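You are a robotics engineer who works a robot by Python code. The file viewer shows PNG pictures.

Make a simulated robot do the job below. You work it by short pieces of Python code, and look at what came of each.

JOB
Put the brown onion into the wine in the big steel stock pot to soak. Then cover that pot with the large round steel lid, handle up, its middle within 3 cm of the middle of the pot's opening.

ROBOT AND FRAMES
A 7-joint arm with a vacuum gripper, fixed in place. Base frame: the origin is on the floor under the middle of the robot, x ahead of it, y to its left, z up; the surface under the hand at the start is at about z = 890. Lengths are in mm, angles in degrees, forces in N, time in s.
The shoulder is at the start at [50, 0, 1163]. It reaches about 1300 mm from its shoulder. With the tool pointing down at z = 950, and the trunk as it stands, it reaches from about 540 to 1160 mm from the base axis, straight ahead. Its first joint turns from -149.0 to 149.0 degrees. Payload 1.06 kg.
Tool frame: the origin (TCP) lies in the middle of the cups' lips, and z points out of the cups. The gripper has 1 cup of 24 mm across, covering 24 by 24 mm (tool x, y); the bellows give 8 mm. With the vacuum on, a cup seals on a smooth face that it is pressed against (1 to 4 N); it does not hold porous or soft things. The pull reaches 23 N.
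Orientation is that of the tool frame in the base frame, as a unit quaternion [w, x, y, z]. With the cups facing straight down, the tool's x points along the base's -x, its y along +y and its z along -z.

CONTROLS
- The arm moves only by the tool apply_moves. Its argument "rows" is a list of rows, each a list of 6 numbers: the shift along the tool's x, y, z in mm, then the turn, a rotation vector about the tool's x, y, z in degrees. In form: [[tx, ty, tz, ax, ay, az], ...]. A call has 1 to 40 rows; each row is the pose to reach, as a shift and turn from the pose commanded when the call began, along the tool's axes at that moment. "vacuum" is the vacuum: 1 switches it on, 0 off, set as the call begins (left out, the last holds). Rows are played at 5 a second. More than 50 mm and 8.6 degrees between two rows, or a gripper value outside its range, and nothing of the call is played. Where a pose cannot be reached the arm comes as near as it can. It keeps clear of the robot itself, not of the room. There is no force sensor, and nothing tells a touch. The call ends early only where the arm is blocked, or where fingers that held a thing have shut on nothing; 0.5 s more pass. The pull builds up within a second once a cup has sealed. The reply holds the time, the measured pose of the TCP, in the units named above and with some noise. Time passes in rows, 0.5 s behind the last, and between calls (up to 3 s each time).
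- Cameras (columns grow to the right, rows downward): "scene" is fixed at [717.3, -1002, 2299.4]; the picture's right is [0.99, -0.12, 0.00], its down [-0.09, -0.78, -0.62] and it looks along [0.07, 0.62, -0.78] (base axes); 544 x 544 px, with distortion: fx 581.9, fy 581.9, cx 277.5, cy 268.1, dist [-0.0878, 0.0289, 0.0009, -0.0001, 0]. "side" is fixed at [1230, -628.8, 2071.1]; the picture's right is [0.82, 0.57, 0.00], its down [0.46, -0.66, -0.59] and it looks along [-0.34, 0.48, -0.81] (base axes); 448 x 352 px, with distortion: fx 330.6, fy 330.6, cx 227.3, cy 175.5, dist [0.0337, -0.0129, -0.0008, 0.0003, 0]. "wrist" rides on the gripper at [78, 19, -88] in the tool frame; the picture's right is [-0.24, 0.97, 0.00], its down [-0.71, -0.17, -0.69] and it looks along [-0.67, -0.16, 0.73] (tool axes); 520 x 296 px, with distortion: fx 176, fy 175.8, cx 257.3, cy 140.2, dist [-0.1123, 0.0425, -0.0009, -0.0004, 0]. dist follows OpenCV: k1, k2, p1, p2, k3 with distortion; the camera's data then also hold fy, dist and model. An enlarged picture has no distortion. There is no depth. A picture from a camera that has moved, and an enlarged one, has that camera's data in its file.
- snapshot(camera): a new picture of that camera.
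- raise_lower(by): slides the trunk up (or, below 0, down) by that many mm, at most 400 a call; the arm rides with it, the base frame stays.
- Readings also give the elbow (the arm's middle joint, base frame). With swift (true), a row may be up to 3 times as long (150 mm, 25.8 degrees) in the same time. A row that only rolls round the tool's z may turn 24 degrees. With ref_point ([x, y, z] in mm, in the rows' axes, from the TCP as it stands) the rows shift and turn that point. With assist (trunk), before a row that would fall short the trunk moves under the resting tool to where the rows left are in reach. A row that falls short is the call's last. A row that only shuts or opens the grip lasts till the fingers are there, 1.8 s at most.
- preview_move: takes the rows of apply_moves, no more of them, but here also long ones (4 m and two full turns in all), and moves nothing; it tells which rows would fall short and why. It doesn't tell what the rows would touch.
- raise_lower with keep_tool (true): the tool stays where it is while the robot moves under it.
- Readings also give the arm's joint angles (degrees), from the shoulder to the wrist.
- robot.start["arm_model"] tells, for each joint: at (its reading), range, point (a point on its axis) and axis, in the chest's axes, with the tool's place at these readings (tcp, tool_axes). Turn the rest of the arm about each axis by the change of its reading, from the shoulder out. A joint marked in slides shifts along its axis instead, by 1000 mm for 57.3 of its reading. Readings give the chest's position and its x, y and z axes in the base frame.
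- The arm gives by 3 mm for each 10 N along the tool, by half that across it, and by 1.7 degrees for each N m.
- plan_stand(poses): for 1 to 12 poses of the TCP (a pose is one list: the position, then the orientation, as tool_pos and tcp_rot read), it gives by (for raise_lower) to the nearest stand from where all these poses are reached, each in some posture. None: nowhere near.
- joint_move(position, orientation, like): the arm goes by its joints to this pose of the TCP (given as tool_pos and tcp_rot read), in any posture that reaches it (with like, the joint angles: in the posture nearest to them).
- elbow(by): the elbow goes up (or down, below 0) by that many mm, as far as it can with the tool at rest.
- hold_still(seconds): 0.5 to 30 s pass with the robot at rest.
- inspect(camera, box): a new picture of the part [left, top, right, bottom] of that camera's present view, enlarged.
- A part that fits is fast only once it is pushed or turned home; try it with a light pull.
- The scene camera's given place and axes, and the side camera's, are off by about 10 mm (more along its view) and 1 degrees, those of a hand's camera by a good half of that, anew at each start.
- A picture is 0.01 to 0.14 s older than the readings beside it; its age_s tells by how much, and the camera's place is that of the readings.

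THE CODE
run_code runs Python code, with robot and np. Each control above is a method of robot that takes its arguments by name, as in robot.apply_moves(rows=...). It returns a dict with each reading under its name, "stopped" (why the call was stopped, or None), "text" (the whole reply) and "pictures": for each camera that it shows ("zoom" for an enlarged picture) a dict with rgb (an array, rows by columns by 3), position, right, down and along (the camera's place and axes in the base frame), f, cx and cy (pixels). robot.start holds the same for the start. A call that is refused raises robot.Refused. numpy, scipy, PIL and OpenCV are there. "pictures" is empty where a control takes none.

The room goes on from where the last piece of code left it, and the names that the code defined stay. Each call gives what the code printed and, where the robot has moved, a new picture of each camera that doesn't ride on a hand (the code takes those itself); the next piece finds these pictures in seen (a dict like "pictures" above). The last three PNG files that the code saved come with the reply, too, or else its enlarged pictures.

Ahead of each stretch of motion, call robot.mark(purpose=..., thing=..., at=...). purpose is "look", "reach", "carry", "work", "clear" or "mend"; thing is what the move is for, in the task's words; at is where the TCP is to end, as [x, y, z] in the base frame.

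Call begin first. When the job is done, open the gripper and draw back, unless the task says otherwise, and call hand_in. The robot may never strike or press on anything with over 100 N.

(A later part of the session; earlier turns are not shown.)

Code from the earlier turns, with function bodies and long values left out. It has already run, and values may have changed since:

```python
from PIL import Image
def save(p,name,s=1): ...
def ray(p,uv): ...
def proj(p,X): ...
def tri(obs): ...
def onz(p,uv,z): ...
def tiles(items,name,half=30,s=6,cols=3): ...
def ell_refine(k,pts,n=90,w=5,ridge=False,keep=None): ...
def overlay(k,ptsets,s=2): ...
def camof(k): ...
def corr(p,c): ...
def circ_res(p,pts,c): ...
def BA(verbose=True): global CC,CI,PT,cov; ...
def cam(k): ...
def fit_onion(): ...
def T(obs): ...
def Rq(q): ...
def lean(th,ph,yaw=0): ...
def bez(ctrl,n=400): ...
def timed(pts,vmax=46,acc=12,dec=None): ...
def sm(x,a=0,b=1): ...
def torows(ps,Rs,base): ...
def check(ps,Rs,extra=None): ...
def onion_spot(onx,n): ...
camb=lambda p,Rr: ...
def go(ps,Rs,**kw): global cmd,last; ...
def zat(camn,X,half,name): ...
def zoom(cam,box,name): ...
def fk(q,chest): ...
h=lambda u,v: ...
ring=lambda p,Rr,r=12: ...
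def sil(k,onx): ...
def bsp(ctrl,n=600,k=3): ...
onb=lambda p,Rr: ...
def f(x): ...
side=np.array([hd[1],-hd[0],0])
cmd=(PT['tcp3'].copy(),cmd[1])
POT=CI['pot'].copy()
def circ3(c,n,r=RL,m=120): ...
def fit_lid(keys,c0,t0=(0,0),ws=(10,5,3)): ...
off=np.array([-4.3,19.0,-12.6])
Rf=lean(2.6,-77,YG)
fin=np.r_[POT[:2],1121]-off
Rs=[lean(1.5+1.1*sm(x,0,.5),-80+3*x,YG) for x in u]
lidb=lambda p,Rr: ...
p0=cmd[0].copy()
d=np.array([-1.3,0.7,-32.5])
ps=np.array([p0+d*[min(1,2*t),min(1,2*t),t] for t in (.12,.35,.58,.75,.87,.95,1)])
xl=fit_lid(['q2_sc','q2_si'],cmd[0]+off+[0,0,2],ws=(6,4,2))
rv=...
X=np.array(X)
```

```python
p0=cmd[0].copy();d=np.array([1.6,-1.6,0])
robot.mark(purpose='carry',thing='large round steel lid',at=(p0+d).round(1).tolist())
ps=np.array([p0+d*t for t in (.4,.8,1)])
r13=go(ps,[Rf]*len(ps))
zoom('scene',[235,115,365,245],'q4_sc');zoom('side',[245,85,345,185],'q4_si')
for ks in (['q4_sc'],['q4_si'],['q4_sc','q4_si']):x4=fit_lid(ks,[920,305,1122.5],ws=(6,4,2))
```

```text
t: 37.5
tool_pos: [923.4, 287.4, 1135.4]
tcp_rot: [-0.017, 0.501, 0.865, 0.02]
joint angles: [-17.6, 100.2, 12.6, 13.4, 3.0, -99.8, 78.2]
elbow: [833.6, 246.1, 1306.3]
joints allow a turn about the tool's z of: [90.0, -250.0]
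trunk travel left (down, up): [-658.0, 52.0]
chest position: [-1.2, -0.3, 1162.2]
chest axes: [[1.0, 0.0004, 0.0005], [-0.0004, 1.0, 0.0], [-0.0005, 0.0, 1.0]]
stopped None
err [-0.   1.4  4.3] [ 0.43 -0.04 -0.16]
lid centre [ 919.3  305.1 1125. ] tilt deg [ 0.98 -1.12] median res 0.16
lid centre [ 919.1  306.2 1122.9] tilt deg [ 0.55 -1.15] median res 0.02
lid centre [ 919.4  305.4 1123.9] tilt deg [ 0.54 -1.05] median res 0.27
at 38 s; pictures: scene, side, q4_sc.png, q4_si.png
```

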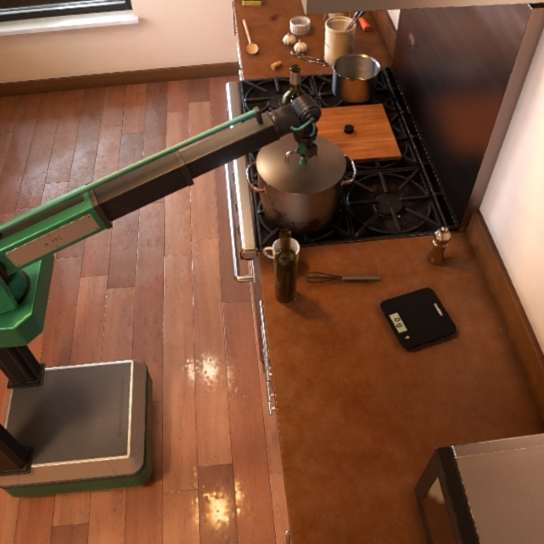

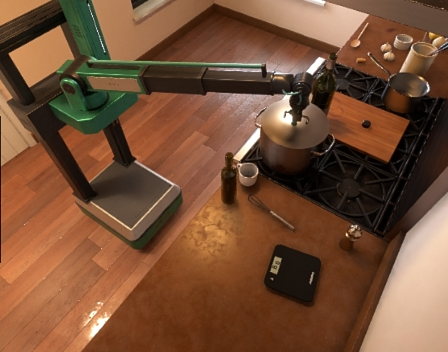

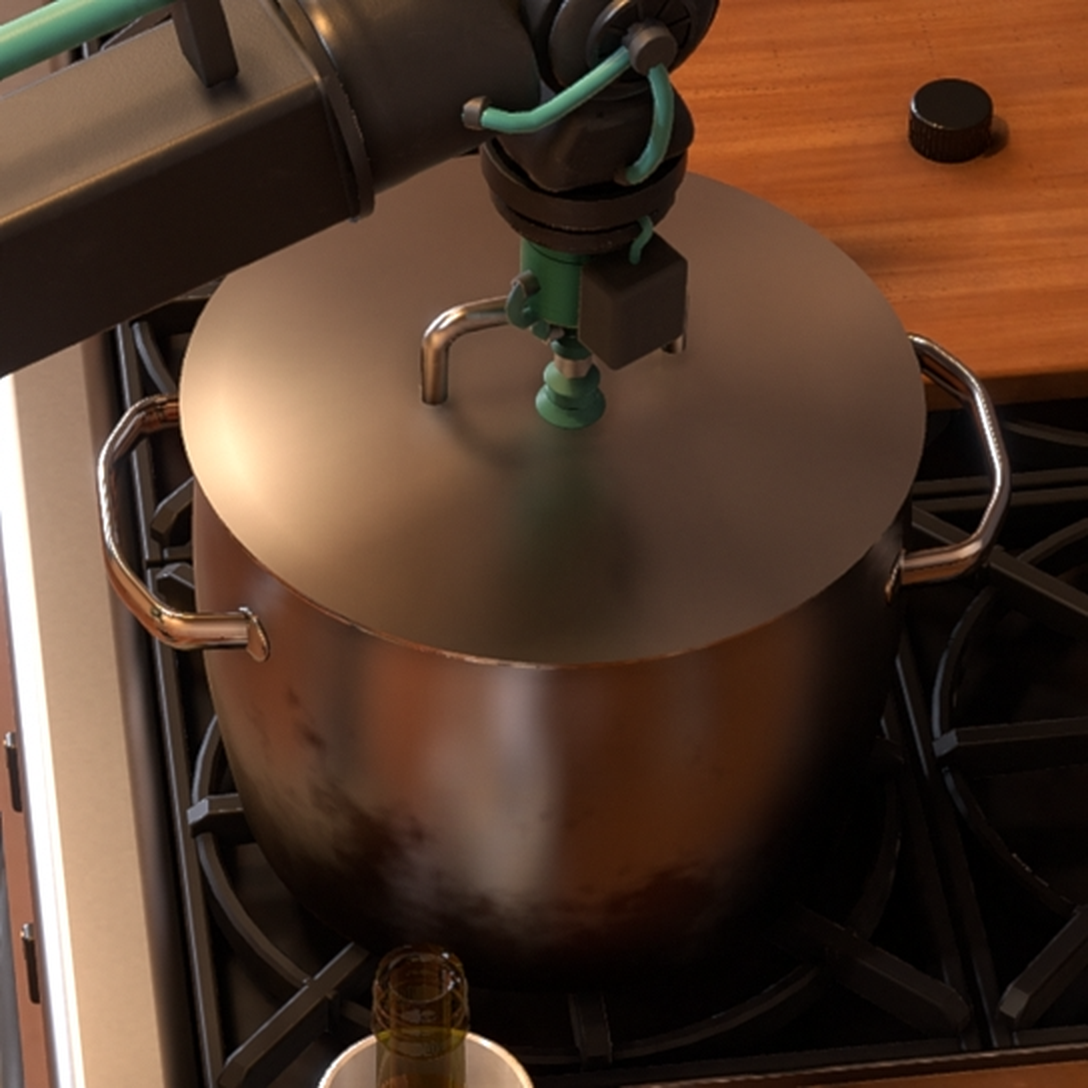

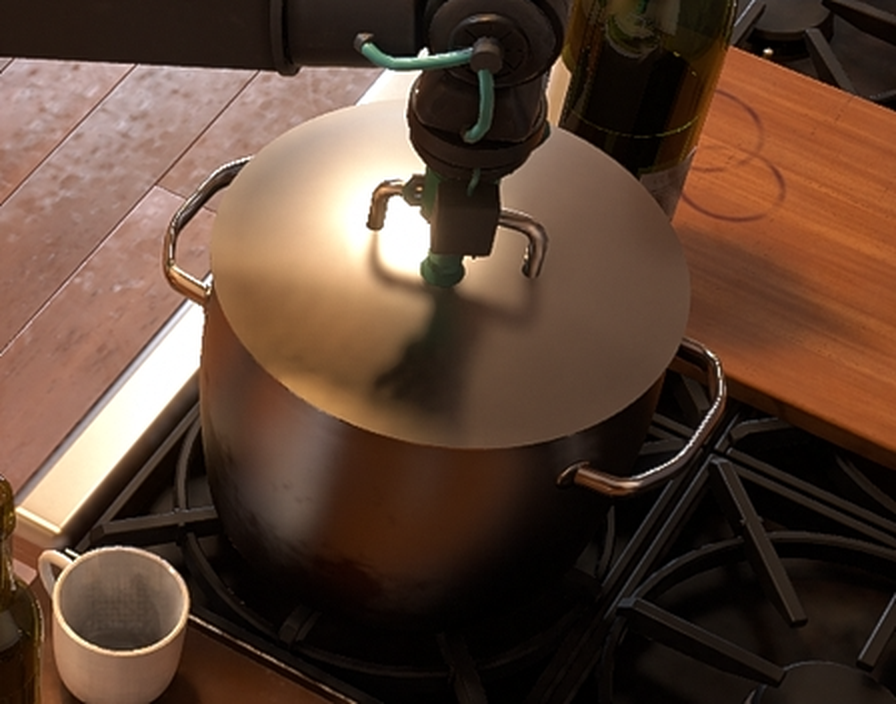

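```python
p0=cmd[0].copy()
robot.mark(purpose='mend',thing='large round steel lid',at=p0.round(1).tolist())
ps=np.array([p0+[0,0,z] for z in (3,5.5,5.5,3.5,1.5,0)])
r14=go(ps,[Rf]*len(ps))
zoom('scene',[235,115,365,245],'q5_sc');zoom('side',[245,85,345,185],'q5_si')
for ks in (['q5_sc'],['q5_si'],['q5_sc','q5_si']):x5=fit_lid(ks,[920,305,1122.5],ws=(6,4,2))
```

```text
t: 38.8
tool_pos: [924.1, 287.7, 1132.7]
tcp_rot: [-0.013, 0.501, 0.865, 0.017]
joint angles: [-17.6, 100.1, 12.6, 13.4, 2.5, -99.6, 78.1]
elbow: [830.6, 248.6, 1307.9]
joints allow a turn about the tool's z of: [90.0, -250.0]
trunk travel left (down, up): [-658.0, 52.0]
chest position: [-0.7, -0.2, 1162.2]
chest axes: [[1.0, -0.0002, 0.0], [0.0002, 1.0, -0.0001], [0.0, 0.0001, 1.0]]
stopped None
err [0.7 1.7 1.6] [-0.1  -0.27 -0.16]
lid centre [ 920.6  303.9 1121.7] tilt deg [0.02 0.06] median res 0.13
lid centre [ 920.4  305.1 1119.5] tilt deg [-0.28  0.  ] median res 0.22
lid centre [ 920.7  303.9 1121. ] tilt deg [-0.17  0.08] median res 0.35
at 39 s; pictures: scene, side, q5_sc.png, q5_si.png
```

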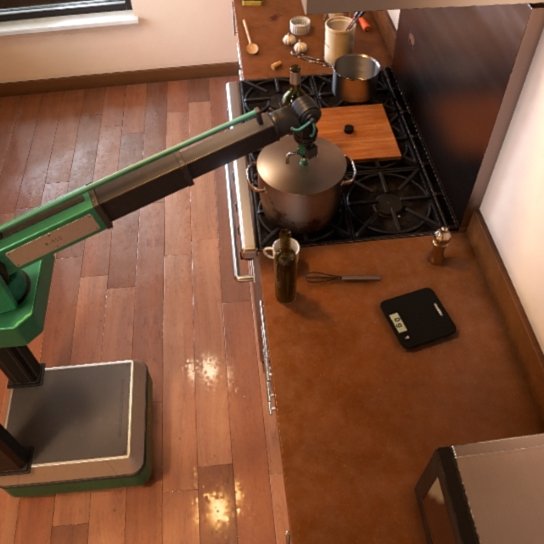

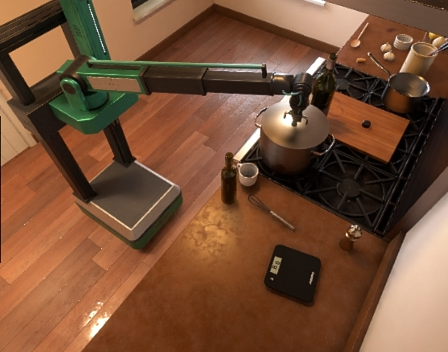

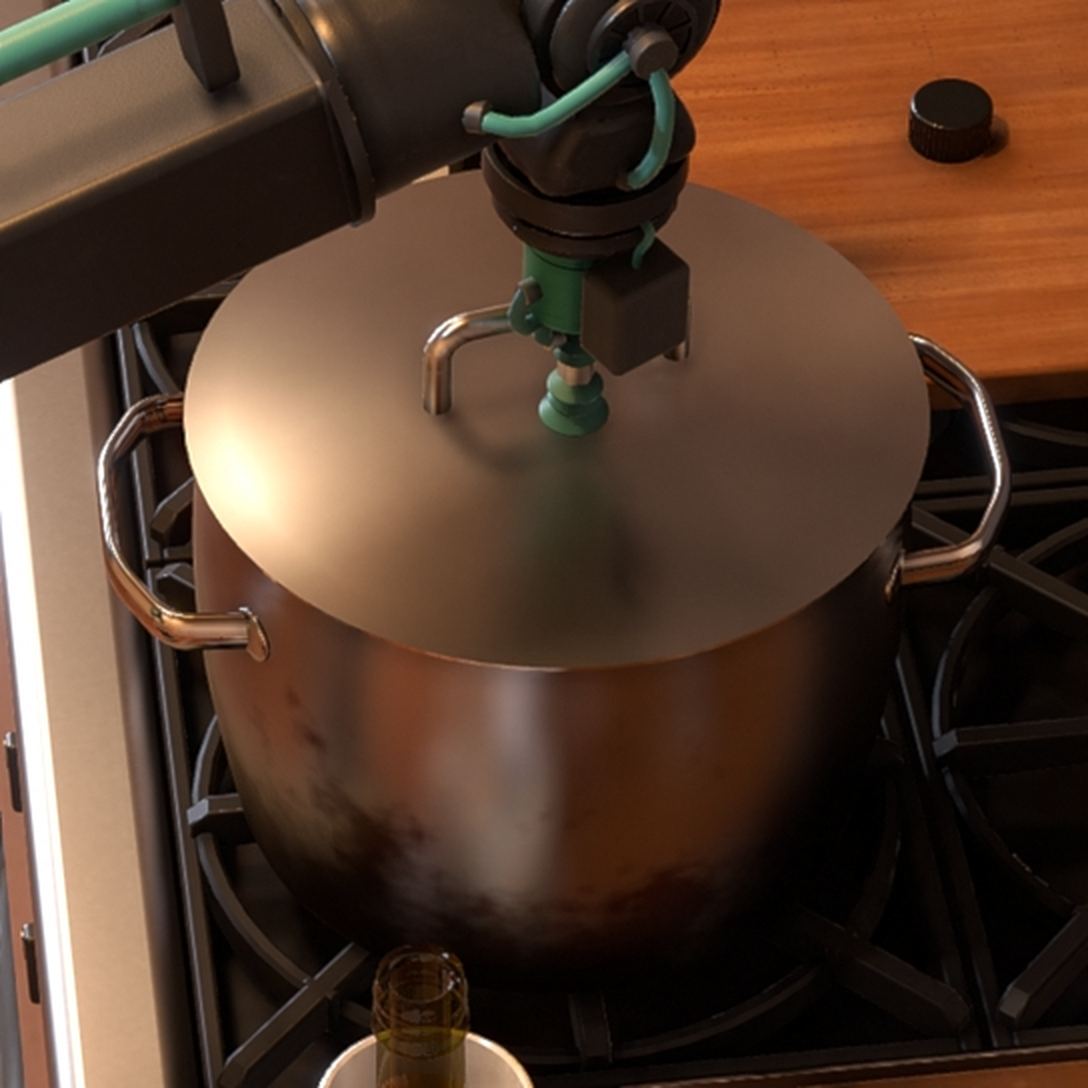

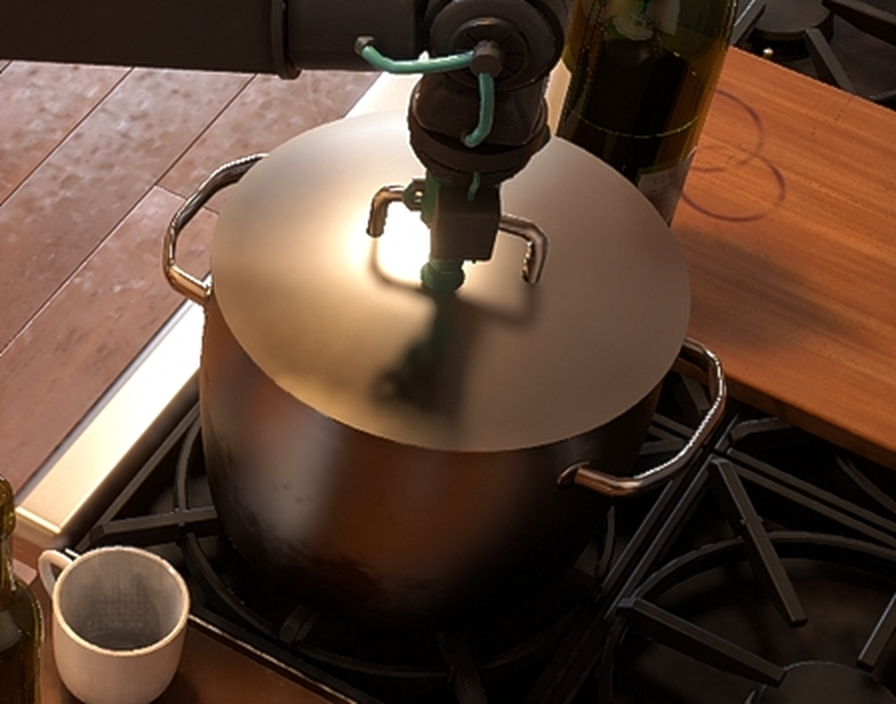

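```python
p0=cmd[0].copy();end=p0+[-25,-55,160]
robot.mark(purpose='clear',thing='large round steel lid',at=end.round(1).tolist())
up,u=timed(bez([p0,p0+[0,0,60]+8*side,end]),vmax=40,acc=8,dec=12)
ps=np.r_[[p0,p0,p0],up]
print(robot.preview_move(rows=torows(ps,[Rf]*len(ps),cmd))['text'])
r15=go(ps,[Rf]*len(ps),vacuum=0)
zoom('scene',[235,115,365,245],'q6_sc');zoom('side',[245,85,345,185],'q6_si')
x6=fit_lid(['q6_sc','q6_si'],[920,305,1121.5],ws=(6,4,2))
print('off centre',np.linalg.norm(x6[:2]-X.mean(0)[:2]))
a=robot.start['pictures']['scene']['rgb'];b=robot.snapshot(camera='scene')['pictures']['scene']['rgb']
Image.fromarray(np.hstack([a[:,220:],b[:,220:]]).astype('uint8')).resize((1296,1088),Image.LANCZOS).save('a.png')
```

```text
every row is in reach
t: 42.1
tool_pos: [898.9, 230.7, 1291.2]
tcp_rot: [-0.013, 0.501, 0.865, 0.017]
joint angles: [-14.7, 110.1, 12.7, 13.4, 2.7, -109.8, 75.7]
elbow: [808.9, 199.6, 1450.3]
joints allow a turn about the tool's z of: [90.0, -240.0]
trunk travel left (down, up): [-658.0, 52.0]
chest position: [-0.7, -0.2, 1162.2]
chest axes: [[1.0, 0.0, 0.0], [0.0, 1.0, 0.0], [0.0, 0.0, 1.0]]
stopped None
err [ 0.5 -0.3  0.1] [-0.1  -0.27 -0.16]
lid centre [ 920.6  303.9 1121.2] tilt deg [-0.04 -0.06] median res 0.31
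off centre 1.772387438052647
at 42 s; pictures: scene, side, q6_sc.png, q6_si.png, a.png
```

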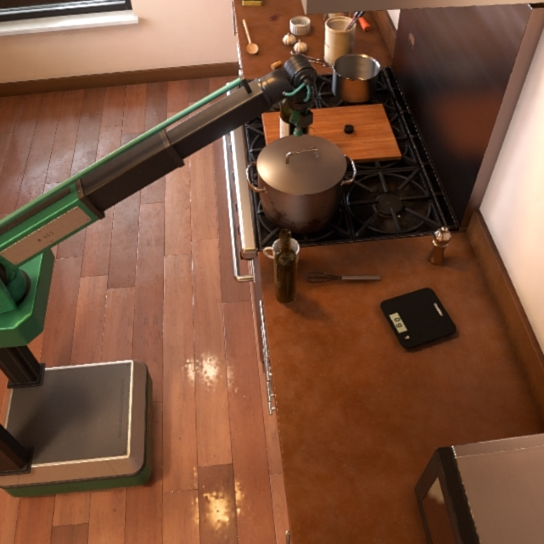

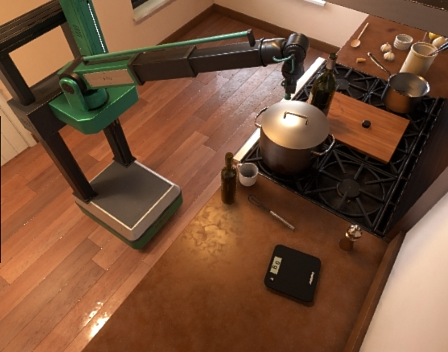

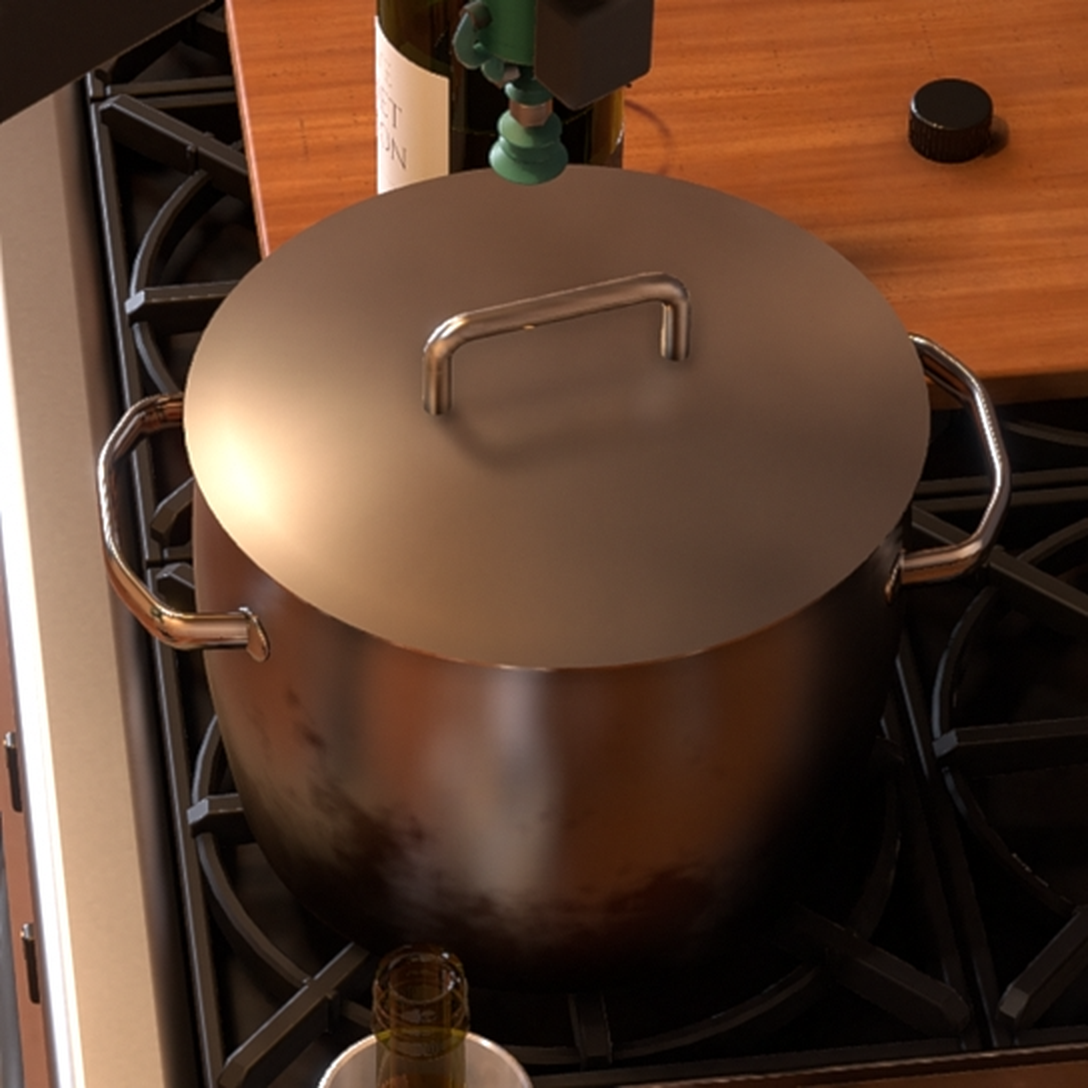

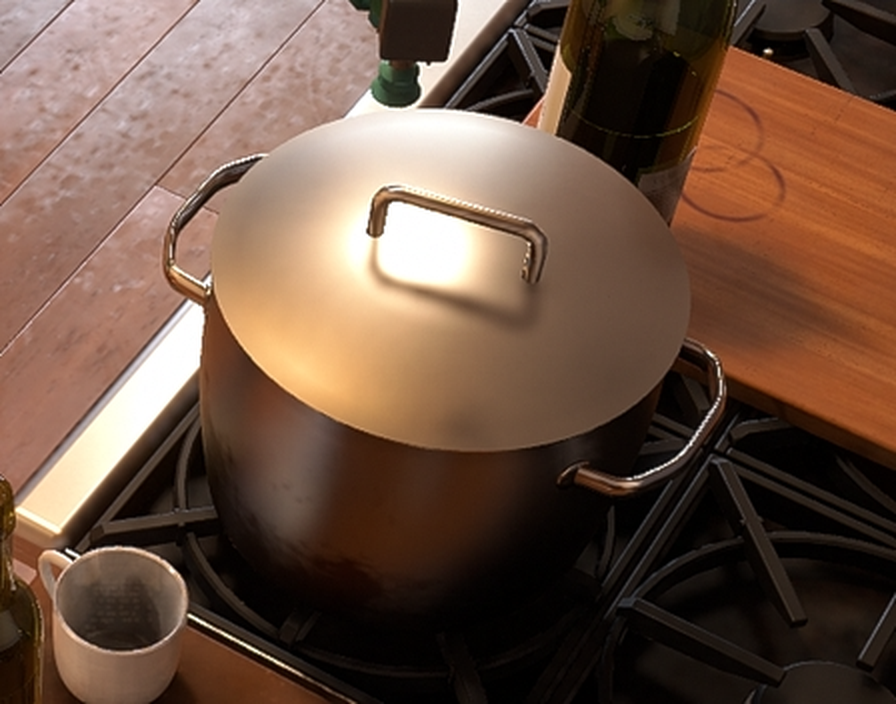

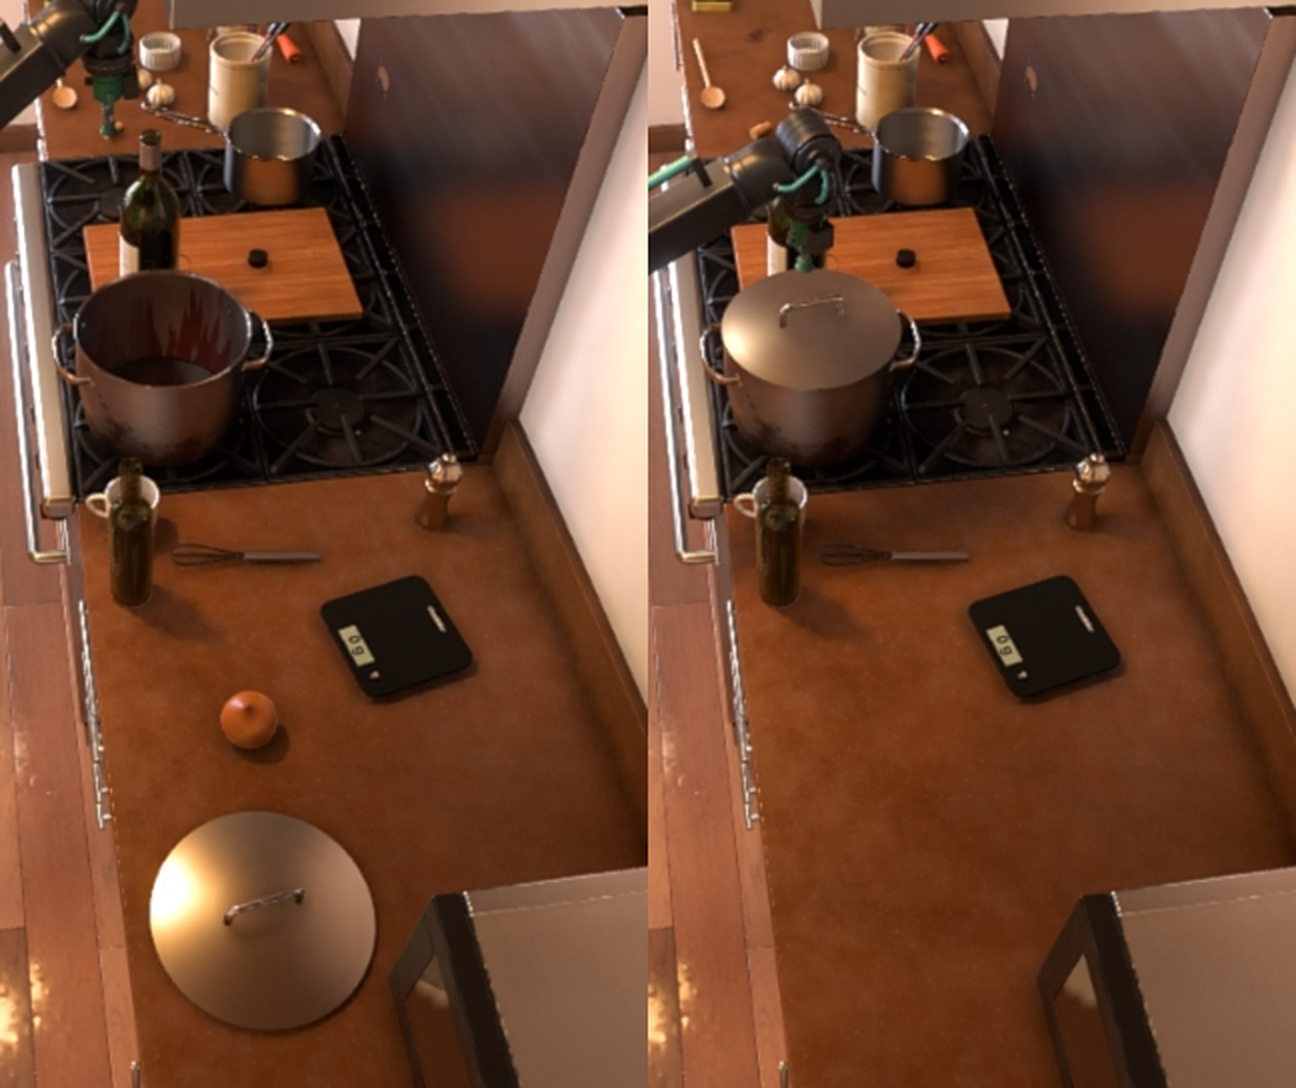

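Request:
hand_in()

```text
Handed in.
```

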